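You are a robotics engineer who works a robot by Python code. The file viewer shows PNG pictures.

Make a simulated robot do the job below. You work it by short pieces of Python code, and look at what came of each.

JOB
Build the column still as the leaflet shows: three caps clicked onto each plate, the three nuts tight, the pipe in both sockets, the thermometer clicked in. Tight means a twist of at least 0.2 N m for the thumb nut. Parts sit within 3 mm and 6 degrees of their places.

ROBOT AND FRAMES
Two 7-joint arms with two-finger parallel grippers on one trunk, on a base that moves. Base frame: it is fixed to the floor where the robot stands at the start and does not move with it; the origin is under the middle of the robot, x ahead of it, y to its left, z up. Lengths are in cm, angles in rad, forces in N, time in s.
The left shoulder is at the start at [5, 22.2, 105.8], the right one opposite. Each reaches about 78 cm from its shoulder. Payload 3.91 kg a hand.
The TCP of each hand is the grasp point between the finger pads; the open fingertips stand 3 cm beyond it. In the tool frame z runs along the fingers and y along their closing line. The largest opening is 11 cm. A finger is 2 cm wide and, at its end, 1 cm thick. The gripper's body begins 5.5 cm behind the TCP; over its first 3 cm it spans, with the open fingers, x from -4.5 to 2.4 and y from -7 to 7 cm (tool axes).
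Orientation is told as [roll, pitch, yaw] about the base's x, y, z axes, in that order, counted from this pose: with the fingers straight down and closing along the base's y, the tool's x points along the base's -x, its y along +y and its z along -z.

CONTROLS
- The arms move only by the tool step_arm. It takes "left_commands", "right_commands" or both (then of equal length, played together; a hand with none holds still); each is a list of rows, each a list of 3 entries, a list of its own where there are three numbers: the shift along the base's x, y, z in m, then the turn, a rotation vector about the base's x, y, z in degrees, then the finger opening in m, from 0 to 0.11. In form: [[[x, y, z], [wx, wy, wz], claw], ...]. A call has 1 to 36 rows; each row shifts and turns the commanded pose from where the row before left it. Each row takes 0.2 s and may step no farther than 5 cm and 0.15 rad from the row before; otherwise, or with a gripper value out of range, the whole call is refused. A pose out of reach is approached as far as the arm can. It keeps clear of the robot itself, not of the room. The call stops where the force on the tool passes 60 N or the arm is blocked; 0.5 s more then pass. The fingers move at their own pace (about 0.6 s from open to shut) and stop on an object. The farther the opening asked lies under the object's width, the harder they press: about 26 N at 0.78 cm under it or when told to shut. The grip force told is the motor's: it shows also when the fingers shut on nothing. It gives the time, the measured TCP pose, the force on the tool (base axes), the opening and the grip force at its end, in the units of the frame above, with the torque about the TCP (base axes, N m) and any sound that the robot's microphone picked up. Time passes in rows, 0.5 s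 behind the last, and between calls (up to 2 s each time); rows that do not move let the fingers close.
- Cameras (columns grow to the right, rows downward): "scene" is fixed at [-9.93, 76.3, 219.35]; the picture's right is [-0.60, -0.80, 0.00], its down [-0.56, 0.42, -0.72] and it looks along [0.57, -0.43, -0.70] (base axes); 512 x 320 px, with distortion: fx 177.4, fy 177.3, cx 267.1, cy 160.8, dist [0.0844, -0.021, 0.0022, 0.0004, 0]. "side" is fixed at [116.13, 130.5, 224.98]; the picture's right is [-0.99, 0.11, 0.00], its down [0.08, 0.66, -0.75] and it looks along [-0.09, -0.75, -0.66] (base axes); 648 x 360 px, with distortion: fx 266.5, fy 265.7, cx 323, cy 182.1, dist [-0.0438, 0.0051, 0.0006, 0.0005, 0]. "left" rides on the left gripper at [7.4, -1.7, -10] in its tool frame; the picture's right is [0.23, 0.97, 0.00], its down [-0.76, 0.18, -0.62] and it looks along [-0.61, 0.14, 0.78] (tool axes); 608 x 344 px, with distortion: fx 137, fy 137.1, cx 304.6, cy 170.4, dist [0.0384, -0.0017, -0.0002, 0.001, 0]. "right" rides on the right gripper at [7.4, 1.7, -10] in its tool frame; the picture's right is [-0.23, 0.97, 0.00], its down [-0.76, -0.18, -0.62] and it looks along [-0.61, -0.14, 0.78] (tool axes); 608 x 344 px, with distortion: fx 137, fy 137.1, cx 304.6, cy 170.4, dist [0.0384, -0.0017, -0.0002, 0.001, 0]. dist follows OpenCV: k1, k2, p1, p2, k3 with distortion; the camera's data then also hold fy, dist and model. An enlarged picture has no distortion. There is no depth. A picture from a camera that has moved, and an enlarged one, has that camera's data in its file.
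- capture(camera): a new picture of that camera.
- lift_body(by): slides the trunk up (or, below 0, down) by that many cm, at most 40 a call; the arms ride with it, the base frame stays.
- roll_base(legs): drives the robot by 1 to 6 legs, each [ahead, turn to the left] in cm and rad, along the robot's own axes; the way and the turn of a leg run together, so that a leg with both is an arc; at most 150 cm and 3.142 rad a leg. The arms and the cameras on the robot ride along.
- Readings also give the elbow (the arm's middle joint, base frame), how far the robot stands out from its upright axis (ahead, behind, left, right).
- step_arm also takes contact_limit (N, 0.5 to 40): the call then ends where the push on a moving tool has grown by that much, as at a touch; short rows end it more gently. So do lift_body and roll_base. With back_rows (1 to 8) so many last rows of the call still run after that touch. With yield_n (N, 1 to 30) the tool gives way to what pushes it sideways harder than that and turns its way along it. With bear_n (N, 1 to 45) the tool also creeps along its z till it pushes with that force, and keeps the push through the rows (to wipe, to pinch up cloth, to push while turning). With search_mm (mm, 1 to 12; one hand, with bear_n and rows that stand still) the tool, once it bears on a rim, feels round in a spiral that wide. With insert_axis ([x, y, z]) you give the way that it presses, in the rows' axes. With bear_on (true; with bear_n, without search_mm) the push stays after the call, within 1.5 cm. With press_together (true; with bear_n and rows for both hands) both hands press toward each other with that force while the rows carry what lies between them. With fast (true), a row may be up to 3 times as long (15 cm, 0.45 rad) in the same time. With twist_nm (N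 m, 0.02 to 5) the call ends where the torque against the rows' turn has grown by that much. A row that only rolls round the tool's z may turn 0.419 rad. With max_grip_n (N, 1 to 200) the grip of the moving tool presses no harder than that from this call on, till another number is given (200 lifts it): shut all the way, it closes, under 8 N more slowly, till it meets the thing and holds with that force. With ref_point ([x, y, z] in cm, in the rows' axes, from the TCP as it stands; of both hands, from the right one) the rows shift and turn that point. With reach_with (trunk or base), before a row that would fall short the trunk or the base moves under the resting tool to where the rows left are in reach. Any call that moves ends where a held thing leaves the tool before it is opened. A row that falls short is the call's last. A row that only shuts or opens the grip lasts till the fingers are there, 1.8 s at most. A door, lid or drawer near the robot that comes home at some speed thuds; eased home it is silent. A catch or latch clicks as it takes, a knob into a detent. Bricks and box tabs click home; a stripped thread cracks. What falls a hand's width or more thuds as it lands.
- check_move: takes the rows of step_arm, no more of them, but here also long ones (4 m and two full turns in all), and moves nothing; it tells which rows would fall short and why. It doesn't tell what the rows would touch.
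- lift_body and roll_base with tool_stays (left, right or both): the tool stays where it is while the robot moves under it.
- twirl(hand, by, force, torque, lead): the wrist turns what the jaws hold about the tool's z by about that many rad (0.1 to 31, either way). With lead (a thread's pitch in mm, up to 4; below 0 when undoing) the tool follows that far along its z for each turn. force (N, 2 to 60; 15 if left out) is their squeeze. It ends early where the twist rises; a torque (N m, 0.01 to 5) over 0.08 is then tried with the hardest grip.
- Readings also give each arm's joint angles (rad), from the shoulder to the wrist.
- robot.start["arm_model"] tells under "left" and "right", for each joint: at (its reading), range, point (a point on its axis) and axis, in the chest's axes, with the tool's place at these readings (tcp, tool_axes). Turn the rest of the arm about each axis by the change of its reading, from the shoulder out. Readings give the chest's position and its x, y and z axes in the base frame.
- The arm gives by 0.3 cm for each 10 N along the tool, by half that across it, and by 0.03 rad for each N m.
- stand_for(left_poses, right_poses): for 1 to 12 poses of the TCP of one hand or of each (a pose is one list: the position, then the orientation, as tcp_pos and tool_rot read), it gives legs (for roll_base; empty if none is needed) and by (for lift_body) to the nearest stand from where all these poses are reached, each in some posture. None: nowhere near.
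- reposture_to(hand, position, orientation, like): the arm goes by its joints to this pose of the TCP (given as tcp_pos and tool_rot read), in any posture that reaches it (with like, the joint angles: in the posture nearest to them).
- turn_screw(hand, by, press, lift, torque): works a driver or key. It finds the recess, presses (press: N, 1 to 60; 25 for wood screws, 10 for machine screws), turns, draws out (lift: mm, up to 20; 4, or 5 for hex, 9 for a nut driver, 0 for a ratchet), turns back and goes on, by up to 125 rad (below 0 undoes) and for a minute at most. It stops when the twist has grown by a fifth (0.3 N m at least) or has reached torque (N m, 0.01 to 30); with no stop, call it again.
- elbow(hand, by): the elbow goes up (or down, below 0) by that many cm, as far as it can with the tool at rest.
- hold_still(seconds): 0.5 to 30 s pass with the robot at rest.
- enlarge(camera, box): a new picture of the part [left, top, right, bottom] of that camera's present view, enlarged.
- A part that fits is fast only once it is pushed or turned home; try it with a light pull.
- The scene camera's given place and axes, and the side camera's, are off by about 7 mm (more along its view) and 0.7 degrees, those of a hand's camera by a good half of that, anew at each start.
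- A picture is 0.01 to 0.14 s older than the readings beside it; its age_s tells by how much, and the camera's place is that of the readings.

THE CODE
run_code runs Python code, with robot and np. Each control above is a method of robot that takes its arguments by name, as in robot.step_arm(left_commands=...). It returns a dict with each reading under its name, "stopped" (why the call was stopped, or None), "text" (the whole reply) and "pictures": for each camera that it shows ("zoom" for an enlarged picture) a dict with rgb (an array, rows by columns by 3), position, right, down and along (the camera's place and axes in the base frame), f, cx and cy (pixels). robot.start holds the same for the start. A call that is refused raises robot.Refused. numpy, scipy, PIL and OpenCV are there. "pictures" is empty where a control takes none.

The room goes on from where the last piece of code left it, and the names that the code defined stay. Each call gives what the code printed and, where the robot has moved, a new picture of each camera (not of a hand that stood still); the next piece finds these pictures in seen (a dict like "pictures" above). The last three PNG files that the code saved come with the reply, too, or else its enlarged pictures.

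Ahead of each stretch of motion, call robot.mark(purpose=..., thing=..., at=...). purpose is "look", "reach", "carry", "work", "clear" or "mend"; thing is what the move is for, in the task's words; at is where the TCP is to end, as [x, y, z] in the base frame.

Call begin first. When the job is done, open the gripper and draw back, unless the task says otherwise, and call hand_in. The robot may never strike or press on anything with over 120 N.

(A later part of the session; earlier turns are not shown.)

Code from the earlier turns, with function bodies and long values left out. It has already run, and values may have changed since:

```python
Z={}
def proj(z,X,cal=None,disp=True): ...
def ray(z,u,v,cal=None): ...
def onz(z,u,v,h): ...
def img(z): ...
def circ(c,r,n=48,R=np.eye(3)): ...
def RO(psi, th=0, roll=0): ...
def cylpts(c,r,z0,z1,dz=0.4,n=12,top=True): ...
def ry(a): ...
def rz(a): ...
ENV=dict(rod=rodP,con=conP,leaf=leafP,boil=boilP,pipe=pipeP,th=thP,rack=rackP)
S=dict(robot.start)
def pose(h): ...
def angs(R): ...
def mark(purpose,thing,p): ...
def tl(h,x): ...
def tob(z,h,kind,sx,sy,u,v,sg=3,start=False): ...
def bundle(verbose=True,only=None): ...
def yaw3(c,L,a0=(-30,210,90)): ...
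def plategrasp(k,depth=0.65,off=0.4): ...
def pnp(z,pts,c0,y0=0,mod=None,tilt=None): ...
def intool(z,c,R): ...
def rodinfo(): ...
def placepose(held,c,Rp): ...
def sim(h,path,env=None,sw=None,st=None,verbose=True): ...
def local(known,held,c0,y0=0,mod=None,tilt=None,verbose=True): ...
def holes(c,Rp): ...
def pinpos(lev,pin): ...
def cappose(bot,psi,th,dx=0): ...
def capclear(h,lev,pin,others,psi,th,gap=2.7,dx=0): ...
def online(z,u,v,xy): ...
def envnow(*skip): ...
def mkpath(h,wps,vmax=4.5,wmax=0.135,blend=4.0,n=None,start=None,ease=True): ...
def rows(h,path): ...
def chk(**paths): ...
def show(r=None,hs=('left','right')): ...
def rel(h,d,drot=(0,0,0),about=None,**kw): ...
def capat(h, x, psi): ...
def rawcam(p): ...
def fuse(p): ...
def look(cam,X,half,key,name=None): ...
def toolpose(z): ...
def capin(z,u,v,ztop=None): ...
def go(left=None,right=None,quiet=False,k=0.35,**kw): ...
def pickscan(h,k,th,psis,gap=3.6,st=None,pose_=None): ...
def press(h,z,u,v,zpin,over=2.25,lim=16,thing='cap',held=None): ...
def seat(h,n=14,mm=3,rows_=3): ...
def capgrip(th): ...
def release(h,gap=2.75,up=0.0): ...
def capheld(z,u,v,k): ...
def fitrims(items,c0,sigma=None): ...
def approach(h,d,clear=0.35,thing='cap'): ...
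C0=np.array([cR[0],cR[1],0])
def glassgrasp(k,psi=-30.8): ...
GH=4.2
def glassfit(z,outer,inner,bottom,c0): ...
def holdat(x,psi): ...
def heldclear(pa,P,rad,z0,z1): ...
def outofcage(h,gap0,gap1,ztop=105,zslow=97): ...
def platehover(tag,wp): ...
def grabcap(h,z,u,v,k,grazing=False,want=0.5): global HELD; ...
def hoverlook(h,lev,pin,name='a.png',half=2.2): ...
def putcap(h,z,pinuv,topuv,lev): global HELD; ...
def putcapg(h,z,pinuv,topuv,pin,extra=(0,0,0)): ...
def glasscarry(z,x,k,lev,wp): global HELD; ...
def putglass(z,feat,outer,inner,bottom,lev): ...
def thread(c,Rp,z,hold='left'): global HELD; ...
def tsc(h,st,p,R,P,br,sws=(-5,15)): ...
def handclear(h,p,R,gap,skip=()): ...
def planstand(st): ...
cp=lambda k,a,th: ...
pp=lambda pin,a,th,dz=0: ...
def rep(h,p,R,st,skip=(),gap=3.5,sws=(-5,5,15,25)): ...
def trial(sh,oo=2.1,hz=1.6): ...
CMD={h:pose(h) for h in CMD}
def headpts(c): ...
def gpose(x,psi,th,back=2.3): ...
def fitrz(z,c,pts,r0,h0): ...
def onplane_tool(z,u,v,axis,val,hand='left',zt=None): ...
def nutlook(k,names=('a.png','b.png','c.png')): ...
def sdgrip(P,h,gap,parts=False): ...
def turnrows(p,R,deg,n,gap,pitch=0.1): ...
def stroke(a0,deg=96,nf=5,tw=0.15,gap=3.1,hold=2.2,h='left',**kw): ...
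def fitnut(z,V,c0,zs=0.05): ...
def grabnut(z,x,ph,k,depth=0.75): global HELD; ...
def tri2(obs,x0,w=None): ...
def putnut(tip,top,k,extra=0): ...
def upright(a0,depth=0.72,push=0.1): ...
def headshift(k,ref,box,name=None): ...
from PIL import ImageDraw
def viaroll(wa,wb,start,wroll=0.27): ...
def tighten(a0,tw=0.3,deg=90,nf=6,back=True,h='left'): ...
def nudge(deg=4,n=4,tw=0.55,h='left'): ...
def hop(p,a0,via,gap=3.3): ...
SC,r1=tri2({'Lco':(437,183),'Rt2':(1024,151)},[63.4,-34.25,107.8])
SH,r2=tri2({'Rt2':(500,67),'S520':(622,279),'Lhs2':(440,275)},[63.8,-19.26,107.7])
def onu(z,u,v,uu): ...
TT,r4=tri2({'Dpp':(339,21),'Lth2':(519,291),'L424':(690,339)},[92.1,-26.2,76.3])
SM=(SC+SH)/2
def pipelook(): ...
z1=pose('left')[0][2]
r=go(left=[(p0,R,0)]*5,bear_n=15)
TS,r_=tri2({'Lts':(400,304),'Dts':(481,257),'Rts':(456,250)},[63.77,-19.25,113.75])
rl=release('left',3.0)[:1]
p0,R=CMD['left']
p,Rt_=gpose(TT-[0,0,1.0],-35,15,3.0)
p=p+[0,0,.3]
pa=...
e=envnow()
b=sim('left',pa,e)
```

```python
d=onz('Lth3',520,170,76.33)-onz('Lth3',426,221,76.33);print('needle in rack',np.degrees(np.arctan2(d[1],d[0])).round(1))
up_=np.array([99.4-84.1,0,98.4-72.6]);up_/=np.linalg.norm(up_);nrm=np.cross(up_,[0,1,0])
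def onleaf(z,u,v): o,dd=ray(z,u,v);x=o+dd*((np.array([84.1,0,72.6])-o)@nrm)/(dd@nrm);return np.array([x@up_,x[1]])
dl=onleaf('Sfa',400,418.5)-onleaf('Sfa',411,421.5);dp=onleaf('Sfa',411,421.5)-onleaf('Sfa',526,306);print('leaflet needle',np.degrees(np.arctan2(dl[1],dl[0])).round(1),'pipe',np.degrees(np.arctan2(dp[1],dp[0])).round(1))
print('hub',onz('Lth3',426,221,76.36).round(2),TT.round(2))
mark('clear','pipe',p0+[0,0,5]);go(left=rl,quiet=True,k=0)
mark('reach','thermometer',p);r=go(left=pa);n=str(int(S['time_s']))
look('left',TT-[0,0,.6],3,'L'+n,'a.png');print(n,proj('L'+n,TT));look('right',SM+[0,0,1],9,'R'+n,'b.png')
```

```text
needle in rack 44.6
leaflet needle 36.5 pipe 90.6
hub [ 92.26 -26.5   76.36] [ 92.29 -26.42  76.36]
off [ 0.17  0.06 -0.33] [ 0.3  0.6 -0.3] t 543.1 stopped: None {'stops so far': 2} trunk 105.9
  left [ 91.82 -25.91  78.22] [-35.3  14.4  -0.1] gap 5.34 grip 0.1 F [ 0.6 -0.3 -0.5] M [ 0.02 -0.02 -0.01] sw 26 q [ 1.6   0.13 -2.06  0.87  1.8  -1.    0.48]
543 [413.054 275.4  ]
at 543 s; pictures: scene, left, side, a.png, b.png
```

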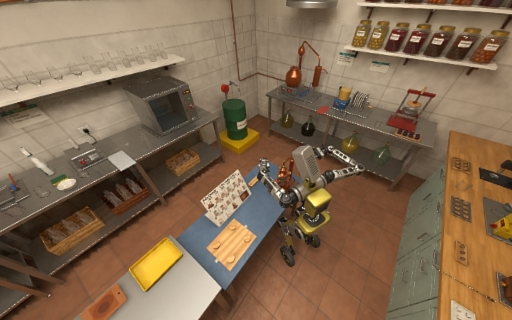

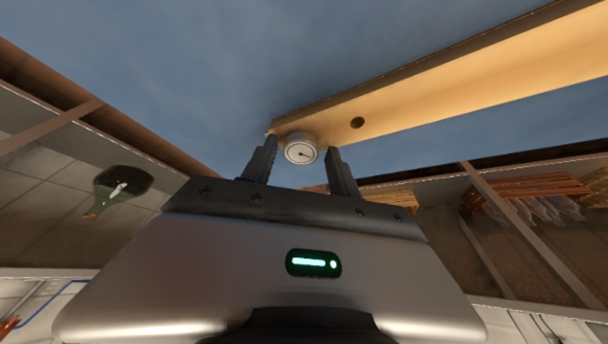

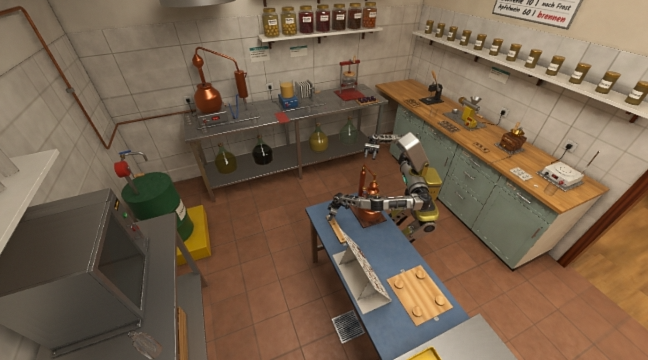

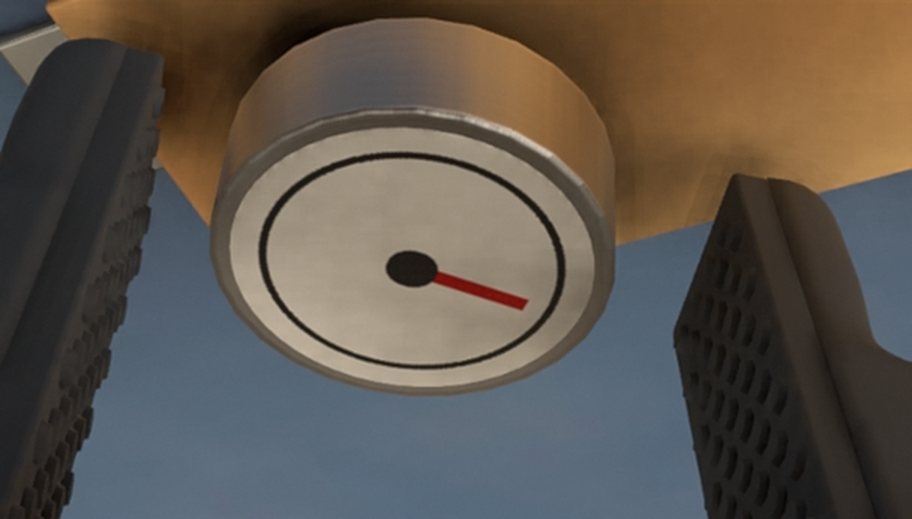

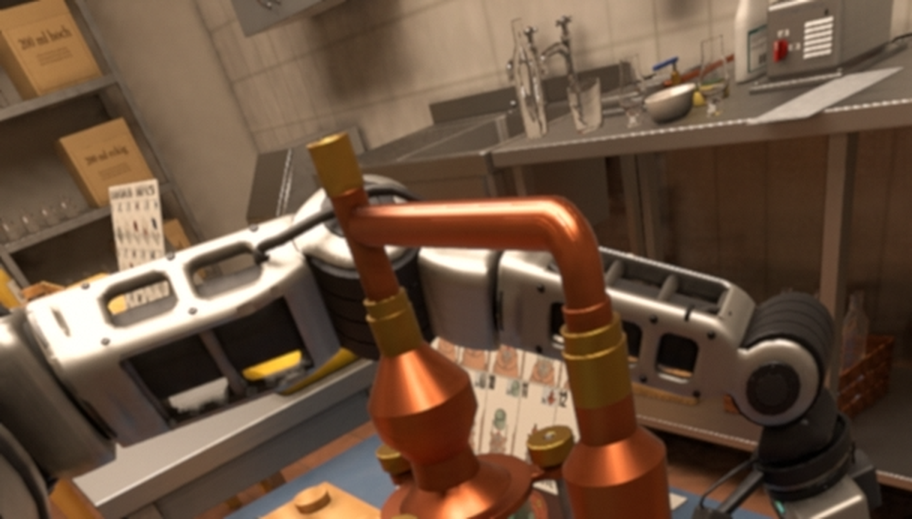

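```python
z='L543';t,Rt=toolpose(z);x=onz(z,412,269,76.36);e_=(x-t)@Rt;p0,Rc=CMD['left'];d=Rt[:,1]*e_[1];print('held',e_.round(2))
r=go(left=[(p0+d,Rc,4.5),(p0+d,Rc,0.0)]);e_[1]=0.01;HELD=(e_,Rt.T)
p0,Rc=CMD['left'];mark('carry','thermometer',TS+[0,0,4.5])
r=go(left=[(p0+[0,0,s],Rc,0) for s in(.25,.7,1.3,2.1,3.0,4.0)],contact_limit=15)
n=str(int(S['time_s']));t,Rt=pose('left');c=t+Rt@HELD[0];print(c)
look('right',c-[0,0,2],3,'R'+n,'a.png');look('scene',c-[0,0,2],3,'S'+n,'b.png');look('left',c-[0,0,1.5],3,'L'+n,'c.png');print(n,proj('R'+n,c),proj('R'+n,c-[0,0,3]))
```

```text
held [-0.12 -0.18  1.9 ]
off [ 0.04  0.17 -0.12] [ 0.1  0.3 -0.2] t 544.1 stopped: None {'stops so far': 2} trunk 105.9
  left [ 91.65 -25.93  78.32] [-35.3  14.5  -0.1] gap 3.64 grip 25.5 F [-0.2  0.1  0.6] M [-0.02 -0.    0.01] sw 26 q [ 1.6   0.13 -2.06  0.87  1.8  -1.    0.48]
off [ 0.06  0.1  -0.04] [ 0.1  0.2 -0.1] t 546.3 stopped: None {'stops so far': 2} trunk 105.9
  left [ 91.68 -25.94  82.36] [-35.3  14.5  -0.1] gap 3.64 grip 26.0 F [ 0.   0.5 -0.3] M [-0.02 -0.    0.01] sw 26 q [ 1.68  0.15 -2.04  0.92  1.82 -1.06  0.49]
[ 92.164 -26.277  80.55 ]
546 [471.823 168.06 ] [455.767 323.172]
at 546 s; pictures: scene, left, side, a.png, b.png, c.png
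```

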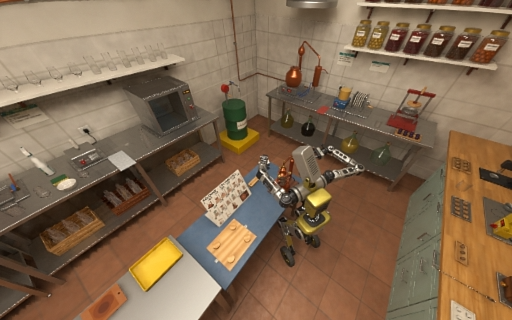

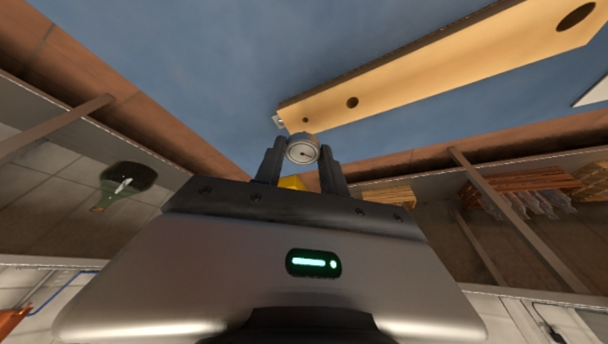

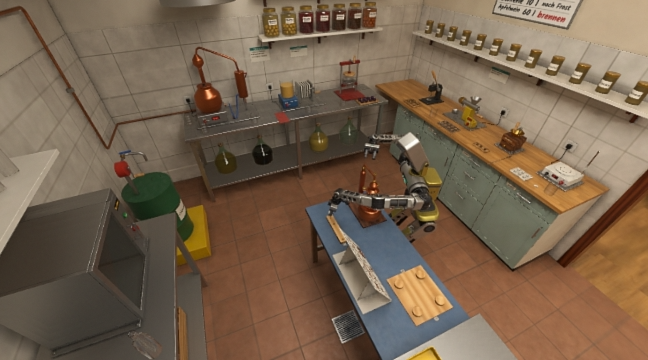

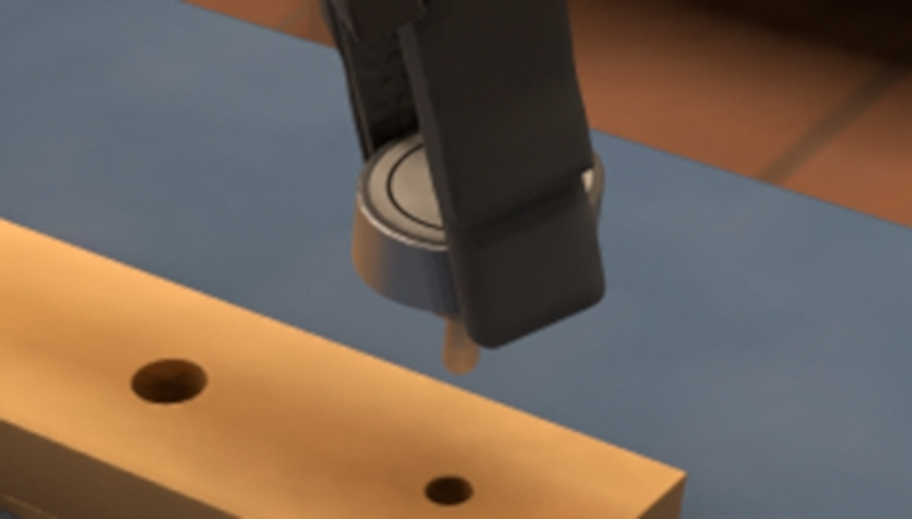

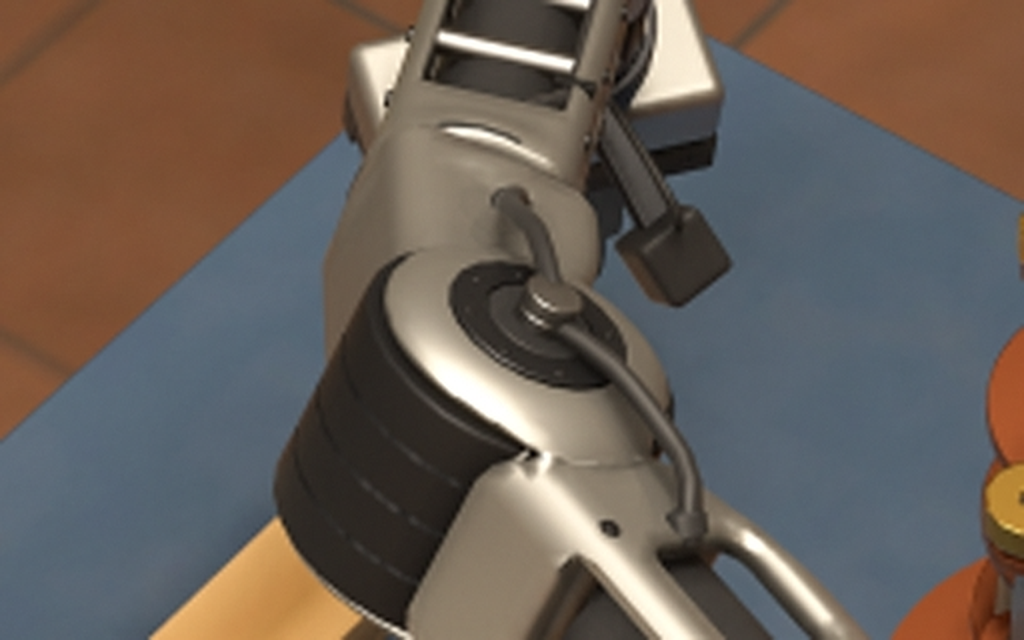

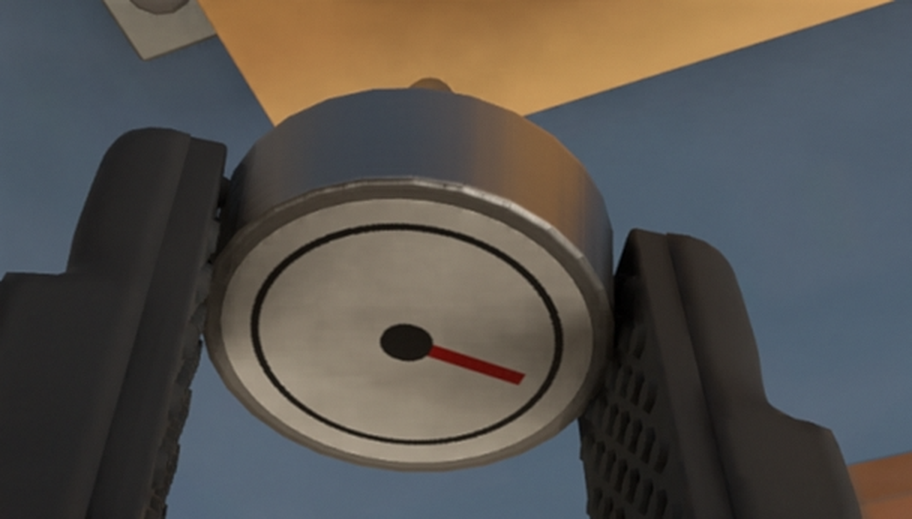

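```python
print(online('R546',460,366,c).round(2),online('R546',480,187,c).round(2))
TL=3.75;TS=np.array([63.80,-19.29,113.68]);p,R=placepose(HELD,TS+[0,0,TL+1.0],rz(np.radians(-1.3)));p0,_=CMD['left'];print(p,angs(R))
pa=mkpath('left',[(p0+[-1.5,.3,10],None),(np.array([75,-20.5,121.5]),R),(p+[0,0,2.2],R),(p,R,None,1.2)],blend=5)
ENV.pop('th',None);e=envnow();b=sim('left',pa,e);P=np.vstack([ENV['headon'],ENV['pipeon']])
print([round(float(np.linalg.norm(P-(q+Q@HELD[0]-[0,0,TL]),axis=1).min()),1) for q,Q,g in pa])
def thlook():
    n=str(int(S['time_s']));c=TS+[0,0,1.8]
    look('right',c,2.6,'R'+n,'a.png');look('left',c,2.6,'L'+n,'b.png');look('side',c,3,'D'+n,'c.png');look('scene',c,3,'S'+n)
    t,Rt=toolpose('L'+n);f=t+Rt@HELD[0];tip=f-Rt@HELD[1]@[0,0,TL];print('face',f.round(2),'tip',tip.round(2))
    for z in 'RLDS': print(z+n,{k:proj(z+n,v).round().tolist() for k,v in dict(face=f,tip=tip,TS=TS).items()})
if chk(left=pa):
    r=go(left=pa);thlook()
```

```text
[ 92.24 -26.4   76.68] [ 92.25 -26.41  80.19]
[ 63.326 -18.946 120.241] [-36.609  14.405  -0.113]
left rows 17 unreachable 0; joint margin 0.20 [ 2.51  0.35 -1.53  1.5   2.25 -1.8   1.01] sw 26; arm clear 10.3 nutA ; hand clear 3.3 pipeon
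[31.5, 29.3, 26.4, 23.5, 20.4, 17.8, 15.9, 14.8, 14.0, 13.2, 10.8, 7.8, 4.3, 3.1, 2.0, 1.3, 0.9]
every row is in reach
off [-0.06 -0.09 -0.02] [0.2 0.1 0. ] t 550.1 stopped: None {'stops so far': 2} trunk 105.8
  left [ 63.27 -19.04 120.22] [-36.6  14.2  -0. ] gap 3.64 grip 26.2 F [0.1 0.3 0.4] M [0.01 0.02 0.01] sw 36 q [ 2.62  0.37 -1.69  1.6   2.35 -1.67  0.98]
face [ 63.76 -19.33 118.37] tip [ 63.75 -19.31 114.62]
R550 {'face': [326.0, -124.0], 'tip': [481.0, 305.0], 'TS': [517.0, 397.0]}
L550 {'face': [384.0, 494.0], 'tip': [412.0, 178.0], 'TS': [422.0, 116.0]}
D550 {'face': [498.0, 201.0], 'tip': [482.0, 298.0], 'TS': [477.0, 323.0]}
S550 {'face': [511.0, 251.0], 'tip': [499.0, 356.0], 'TS': [495.0, 381.0]}
at 550 s; pictures: scene, left, side, a.png, b.png, c.png
```

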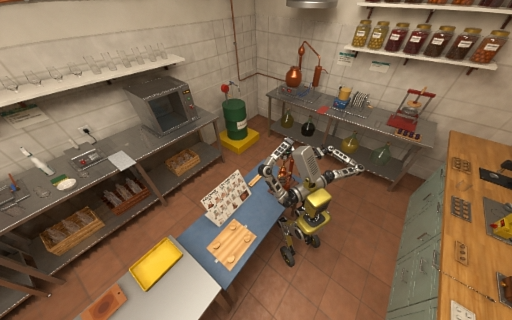

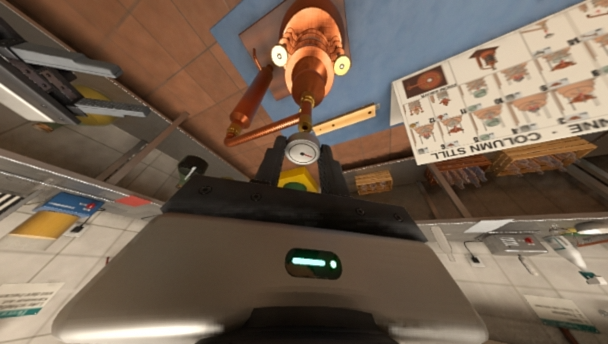

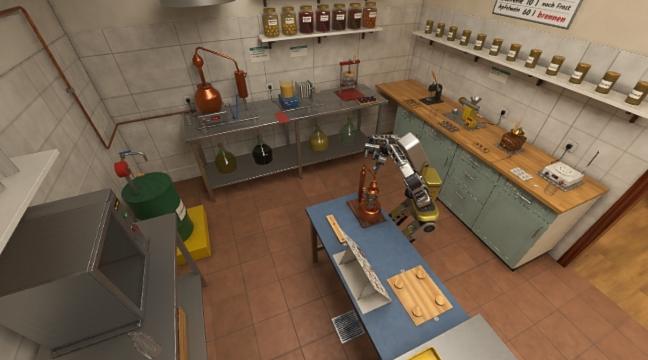

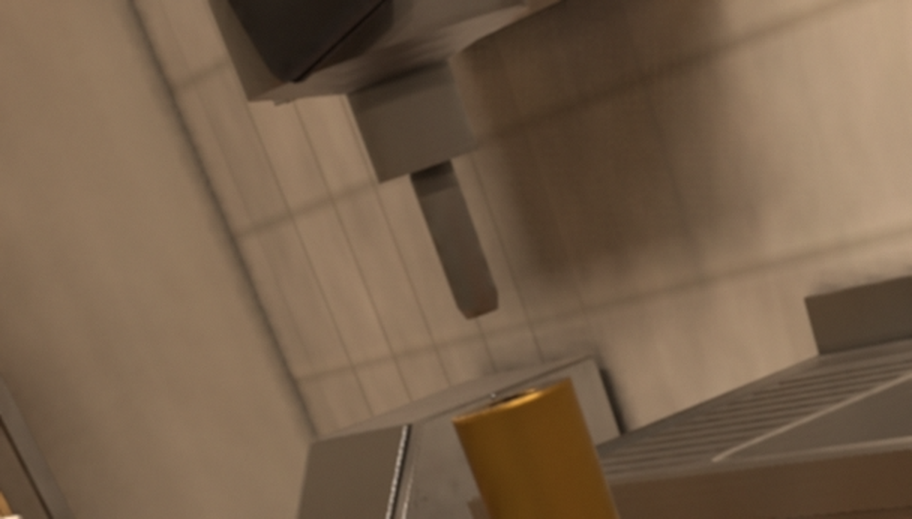

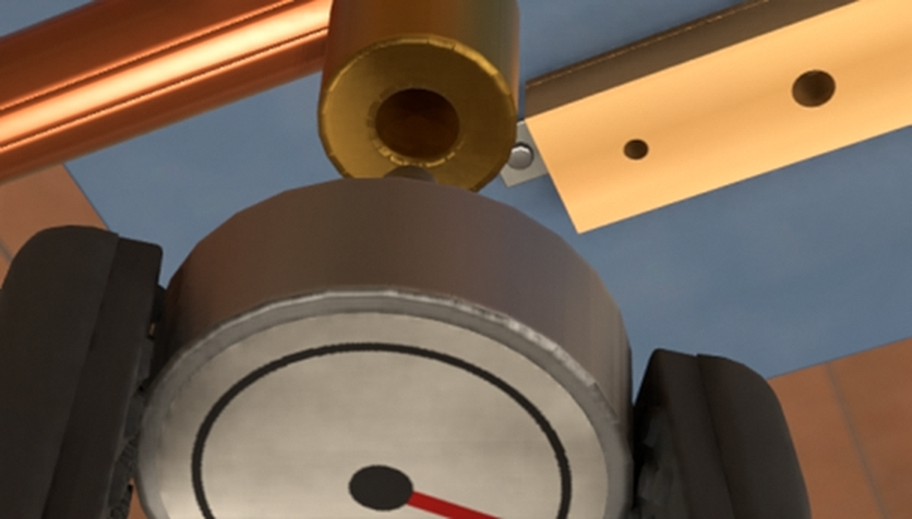

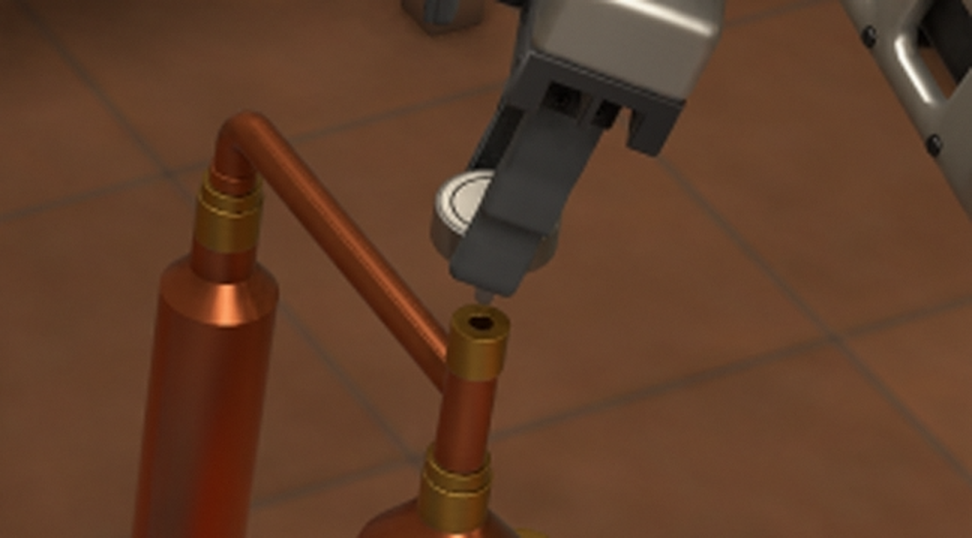

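```python
a,ra=tri2({'R550':(483,313),'L550':(409,181),'D550':(484,301)},TS+[0,0,1]);b,rb=tri2({'R550':(512,399),'L550':(417,124),'D550':(481,323)},TS);print(a.round(2),b.round(2),(b-a).round(2),round(ra,1),round(rb,1))
print('stem lean by right cam',(online('R550',430,168,a)-online('R550',483,313,a)).round(2))
d=b-a
if np.linalg.norm(d[:2])<0.3:
    p0,R=CMD['left'];h=np.r_[d[:2],0];dz=-d[2];z0=pose('left')[0][2]
    pa=[(p0+h*.7-[0,0,dz*.35],R,0),(p0+h-[0,0,dz*.7],R,0)]+[(p0+h-[0,0,dz+s],R,0) for s in(-.1,.1,.3,.55,.8,1.0,1.2,1.4,1.6,1.8)]
    mark('work','thermometer',p0+h-[0,0,dz+1.6]);r=go(left=pa,contact_limit=6);print('went in by',(z0-pose('left')[0][2]-dz).round(2),r.get('heard'));thlook()
```

```text
[ 63.77 -19.36 114.56] [ 63.79 -19.33 113.72] [ 0.02  0.02 -0.85] 3.3 5.3
stem lean by right cam [-0.    0.    1.37]
off [-0.04  0.03  0.9 ] [ 0.2 -0.1  0.1] t 552.5 stopped: stopped in row 10 (left hand): the force on the tool changed by as much as was asked; the commanded pose now lies on the row's line, as far along as the tool got {'stops so far': 2, 'stopped in row 10 (left hand)': "the force on the tool changed by as much as was asked; the commanded pose now lies on the row's line, as far along as the tool got"} trunk 105.8
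  left [ 63.28 -18.92 118.48] [-36.5  14.3   0.1] gap 3.64 grip 25.9 F [ 0.  -1.4 -1.3] M [ 0.    0.   -0.01] sw 36 q [ 2.6   0.39 -1.7   1.66  2.33 -1.63  1.01]
went in by 0.89 None
face [ 63.75 -19.21 116.63] tip [ 63.75 -19.2  112.88]
R552 {'face': [394.0, 89.0], 'tip': [534.0, 474.0], 'TS': [512.0, 397.0]}
L552 {'face': [414.0, 322.0], 'tip': [441.0, 23.0], 'TS': [429.0, 87.0]}
D552 {'face': [493.0, 248.0], 'tip': [477.0, 345.0], 'TS': [477.0, 323.0]}
S552 {'face': [503.0, 303.0], 'tip': [492.0, 405.0], 'TS': [495.0, 381.0]}
at 553 s; pictures: scene, left, side, a.png, b.png, c.png
```

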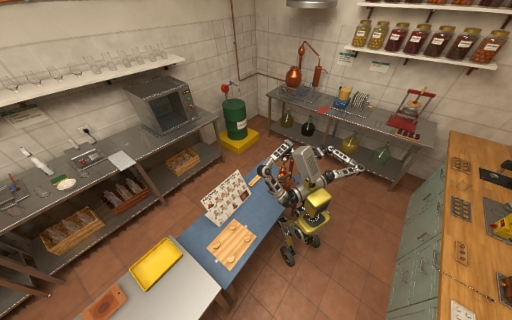

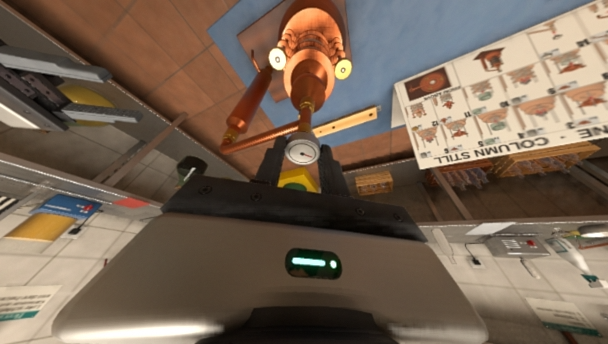

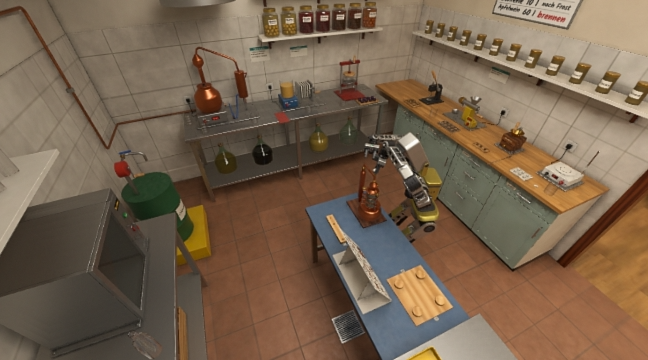

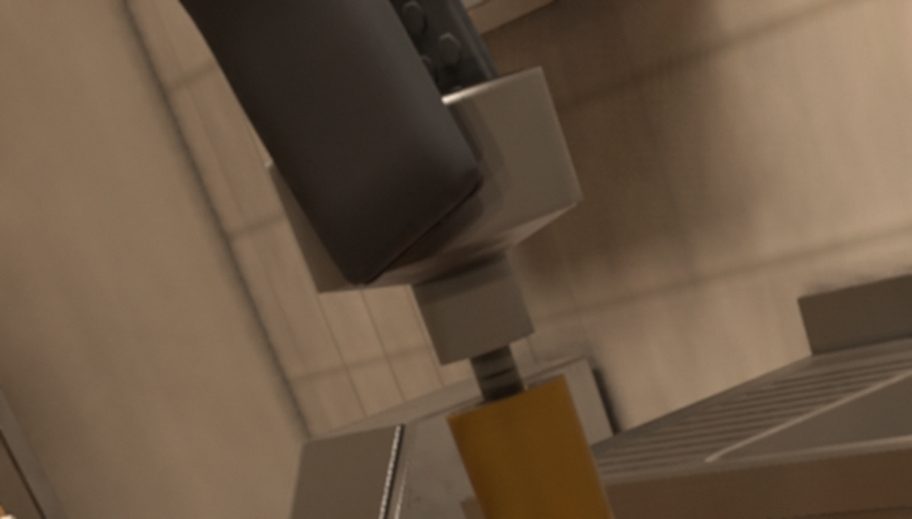

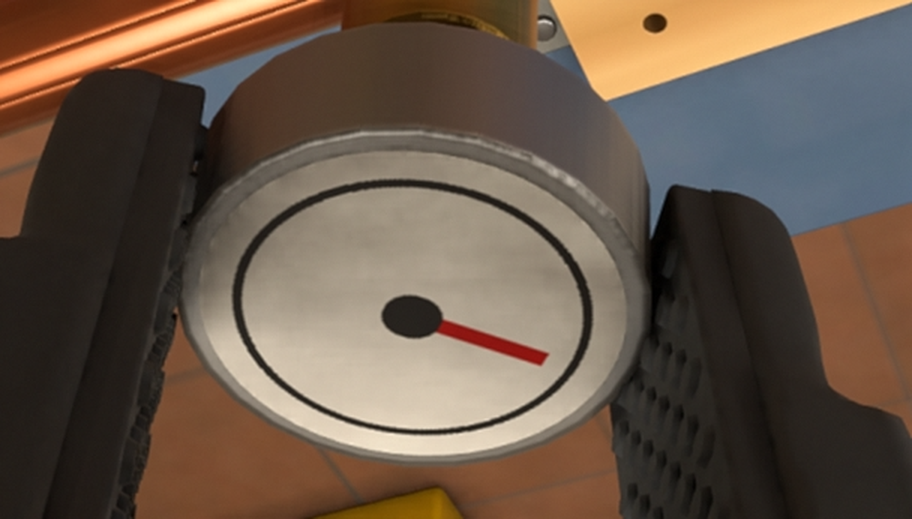

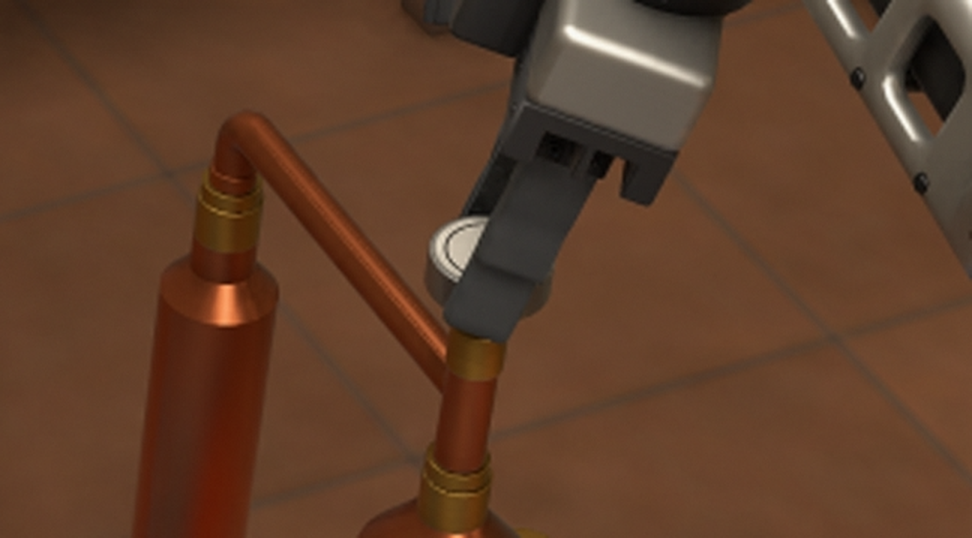

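```python
r=seat('left',n=15,mm=1.5);print('went in by',(z0-pose('left')[0][2]-dz).round(2),r.get('heard'));thlook()
```

```text
off [-0.15 -0.   -0.58] [-0.7 -0.4 -0. ] t 556.8 stopped: stopped in row 3 (left hand): it sank and bears again, or is held from two sides; the commanded pose is now the measured one {'left_mean force': [-0.25, 0.97, 7.62], 'right_mean force': [0.25, 0.01, -0.01], 'the left tool went since the first touch': [-0.04, 0.04, -0.45], 'heard': 'snap', 'stops so far': 2, 'stopped in row 3 (left hand)': 'it sank and bears again, or is held from two sides; the commanded pose is now the measured one'} trunk 105.7
  left [ 63.13 -18.92 117.9 ] [-36.5  15.1  -0.2] gap 3.64 grip 26.1 F [-0.7  2.8 -0.3] M [ 0.07  0.02 -0.02] sw 35 q [ 2.59  0.4  -1.69  1.7   2.31 -1.61  1.03]
went in by 1.47 snap
face [ 63.7  -19.25 116.12] tip [ 63.73 -19.27 112.37]
R556 {'face': [419.0, 148.0], 'tip': [558.0, 522.0], 'TS': [518.0, 398.0]}
L556 {'face': [408.0, 256.0], 'tip': [435.0, -42.0], 'TS': [427.0, 59.0]}
D556 {'face': [491.0, 261.0], 'tip': [474.0, 356.0], 'TS': [477.0, 323.0]}
S556 {'face': [504.0, 317.0], 'tip': [493.0, 417.0], 'TS': [495.0, 381.0]}
at 557 s; pictures: scene, left, side, a.png, b.png, c.png
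```

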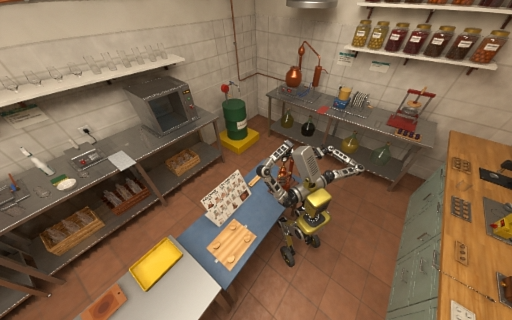

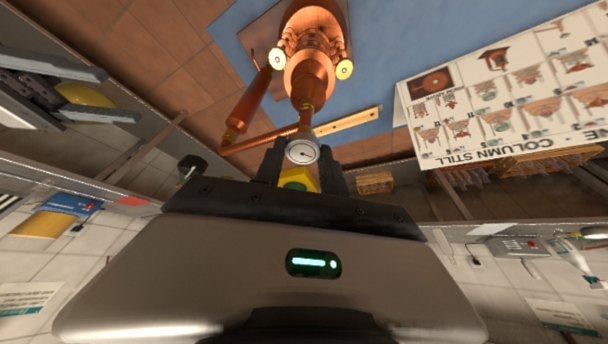

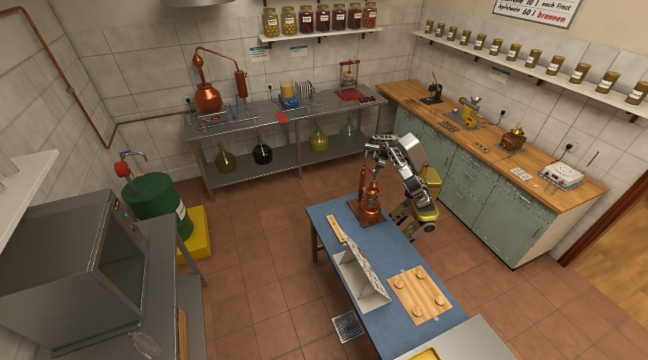

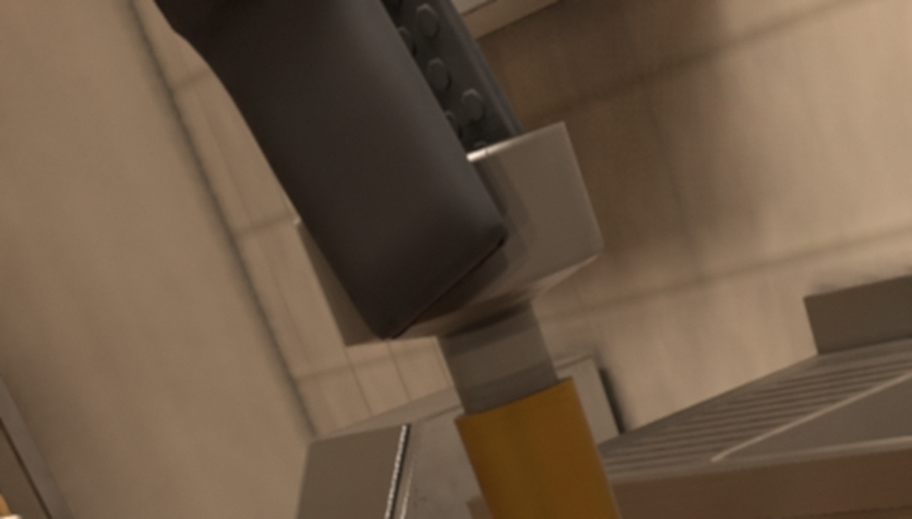

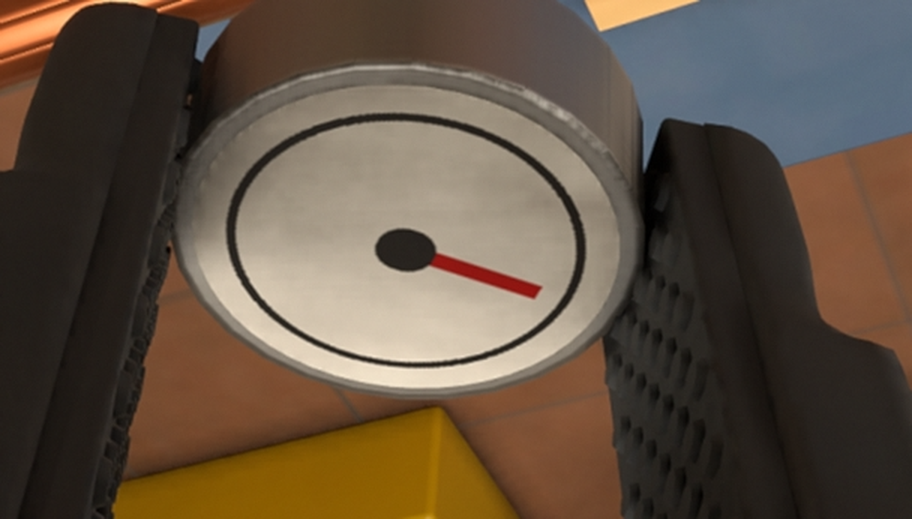

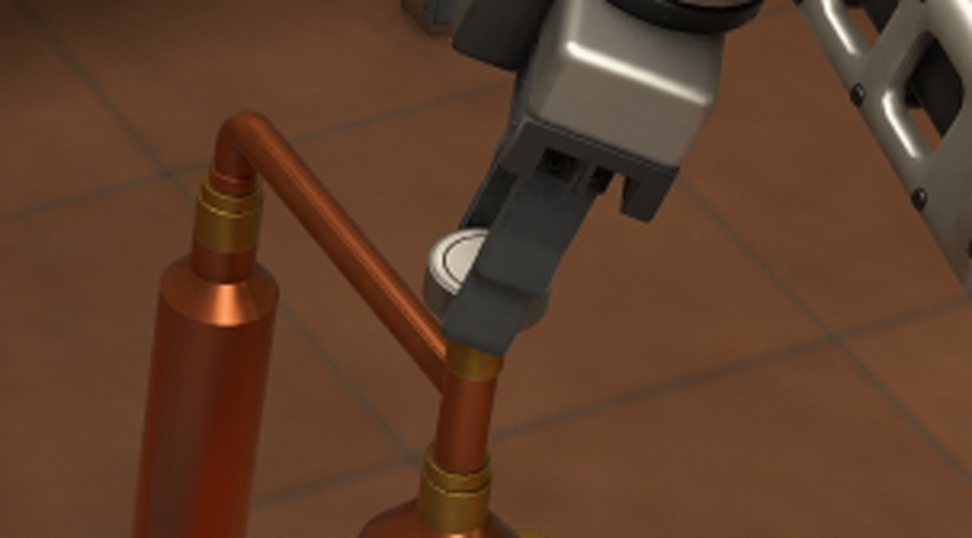

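```python
ENV['thon']=cylpts(TS,1.9,113.7,116.2,.4,24)
rl=release('left',5.4)[:1];p0,R=CMD['left'];pr0,Rr0=CMD['right']
wl=[(p0+[-.3,.2,3.6],R,5.4,1.6),(np.array([68,-8,120.]),RO(-36,15),6),(np.array([72,3,109.]),RO(-34,15),6)]
pL=mkpath('left',wl,blend=2.5,start=rl[-1]);pR=mkpath('right',[(pr0-Rr0[:,2]*8,None)],n=len(pL))
e=envnow();sim('left',pL,e);sim('right',pR,e);print({k:round(float(min(sdgrip((P-q)@Q,'left',g).min() for q,Q,g in pL)),1) for k,P in e.items()})
if chk(left=pL,right=pR):
    mark('clear','thermometer',pL[-1][0]);go(left=rl,quiet=True,k=0);r=go(left=pL,right=pR)
    look('side',np.r_[63.7,-24,100],17,'Dend','a.png');look('scene',np.r_[63.7,-24,100],17,'Send','b.png');look('right',np.r_[63.7,-24,104],11,'Rend');Z['Rend']['up']=2;img('Rend').save('c.png')
```

```text
left rows 11 unreachable 0; joint margin 0.11 [-0.13  2.45  0.88  1.85  2.46 -1.53  0.6 ] sw 35; arm clear 16.2 thon ; hand clear 0.7 thon
right rows 11 unreachable 0; joint margin 0.36 [ 1.74  1.86 -1.51  2.15 -0.29  1.06 -1.2 ] sw -9; arm clear 26.5 nutC ; hand clear 13.0 con
{'rod': 13.9, 'con': 13.0, 'leaf': 24.4, 'boil': 24.9, 'rack': 36.5, 'board': 54.5, 'col': 19.3, 'headon': 7.7, 'nutC': 15.2, 'nutA': 16.2, 'nutB': 13.2, 'pipeon': 2.3, 'thon': 0.7}
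every row is in reach
off [ 0.07  0.05 -0.03] [-0.2 -0.  -0.2] off [-0.14 -0.03 -0.16] [-0.1 -0.   0.1] t 560.1 stopped: None {'stops so far': 2} trunk 105.8
  left [ 72.07   3.05 108.97] [-34.1  15.1  -0.2] gap 5.96 grip 0.1 F [0.2 0.2 0.5] M [ 0.01  0.01 -0.01] sw -6 q [ 2.5   1.22 -1.78  2.12  2.02 -1.76  0.71]
  right [ 46.07 -53.17 108.43] [-127.1  -77.9    0.9] gap 5.01 grip 0.0 F [-0.6 -0.2 -0.1] M [0.01 0.02 0.01] sw -12 q [ 1.75  1.96 -1.46  1.97 -0.25  1.34 -1.23]
at 560 s; pictures: scene, right, left, side, a.png, b.png, c.png
```

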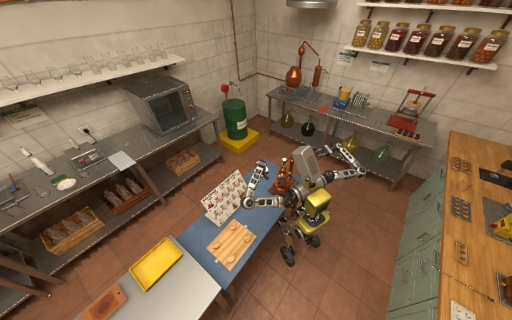

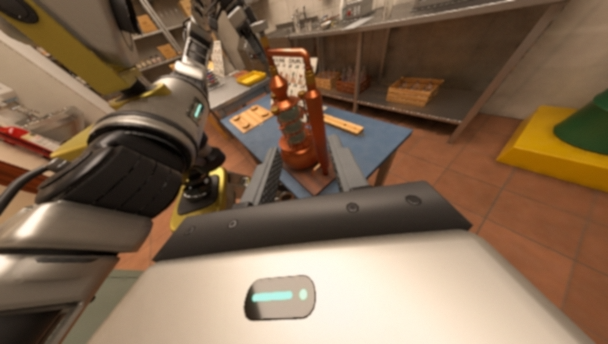

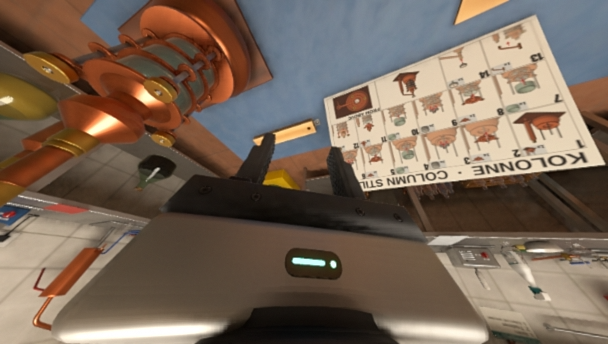

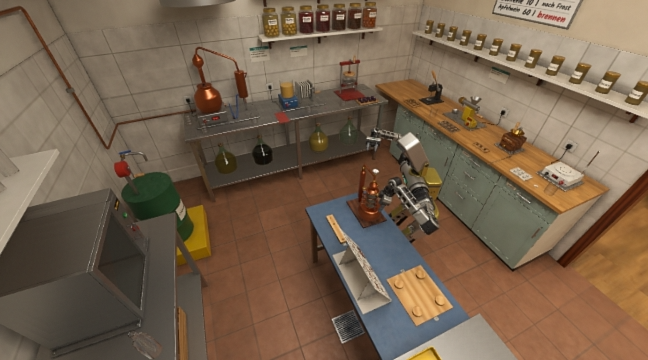

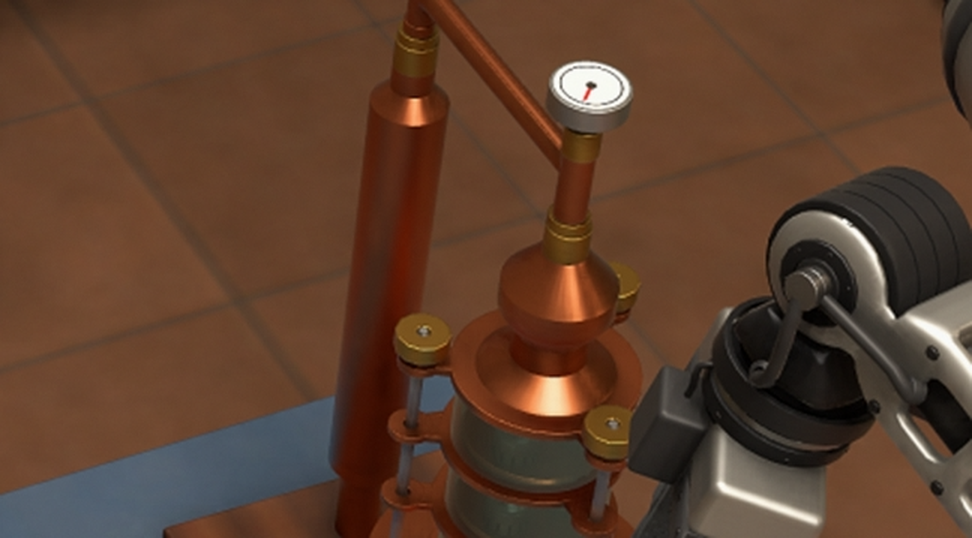

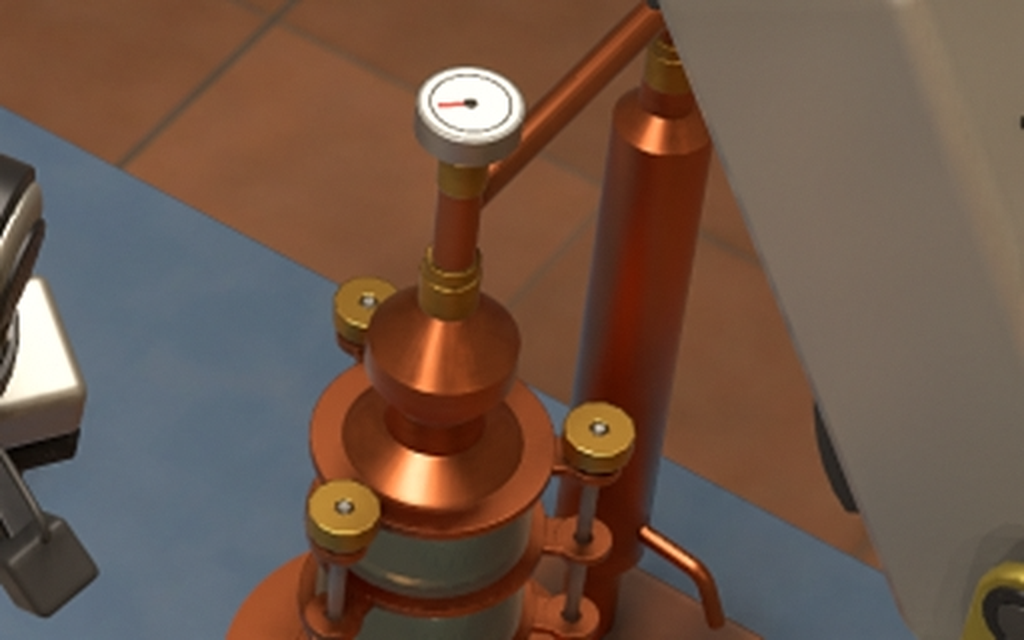

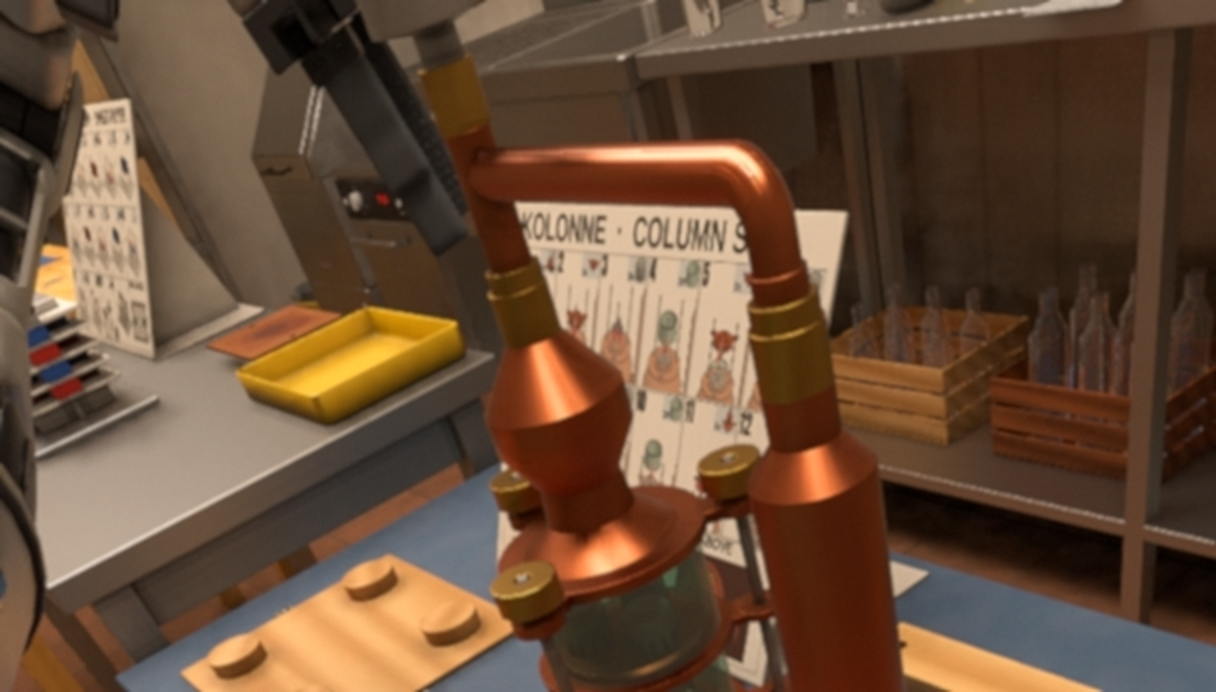

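```python
for cam,key,nm in(('right','Rcol','a.png'),('left','Lcol','b.png'),('scene','Scol','c.png')):
    look(cam,np.r_[C0[:2],91.5],6.5,key);Z[key]['up']=2;im=img(key);d=ImageDraw.Draw(im)
    for lev in range(3):
        zt=93.88-4.59*(2-lev)
        for hh in(0,GH):
            for q in proj(key,circ(np.r_[C0[:2],zt+hh],4.0,48)): d.ellipse([q[0]-1.2,q[1]-1.2,q[0]+1.2,q[1]+1.2],fill=(0,255,255) if hh else (255,255,0))
    im.save(nm)
f,_=tri2({'Dend':(591,85),'Send':(471,103)},[63.8,-19.3,116.1]);print('dial hub',f.round(2),'column axis',C0.round(2))
```

```text
dial hub [ 63.68 -19.26 115.96] column axis [ 63.69 -19.28   0.  ]
at 560 s; pictures: a.png, b.png, c.png
```

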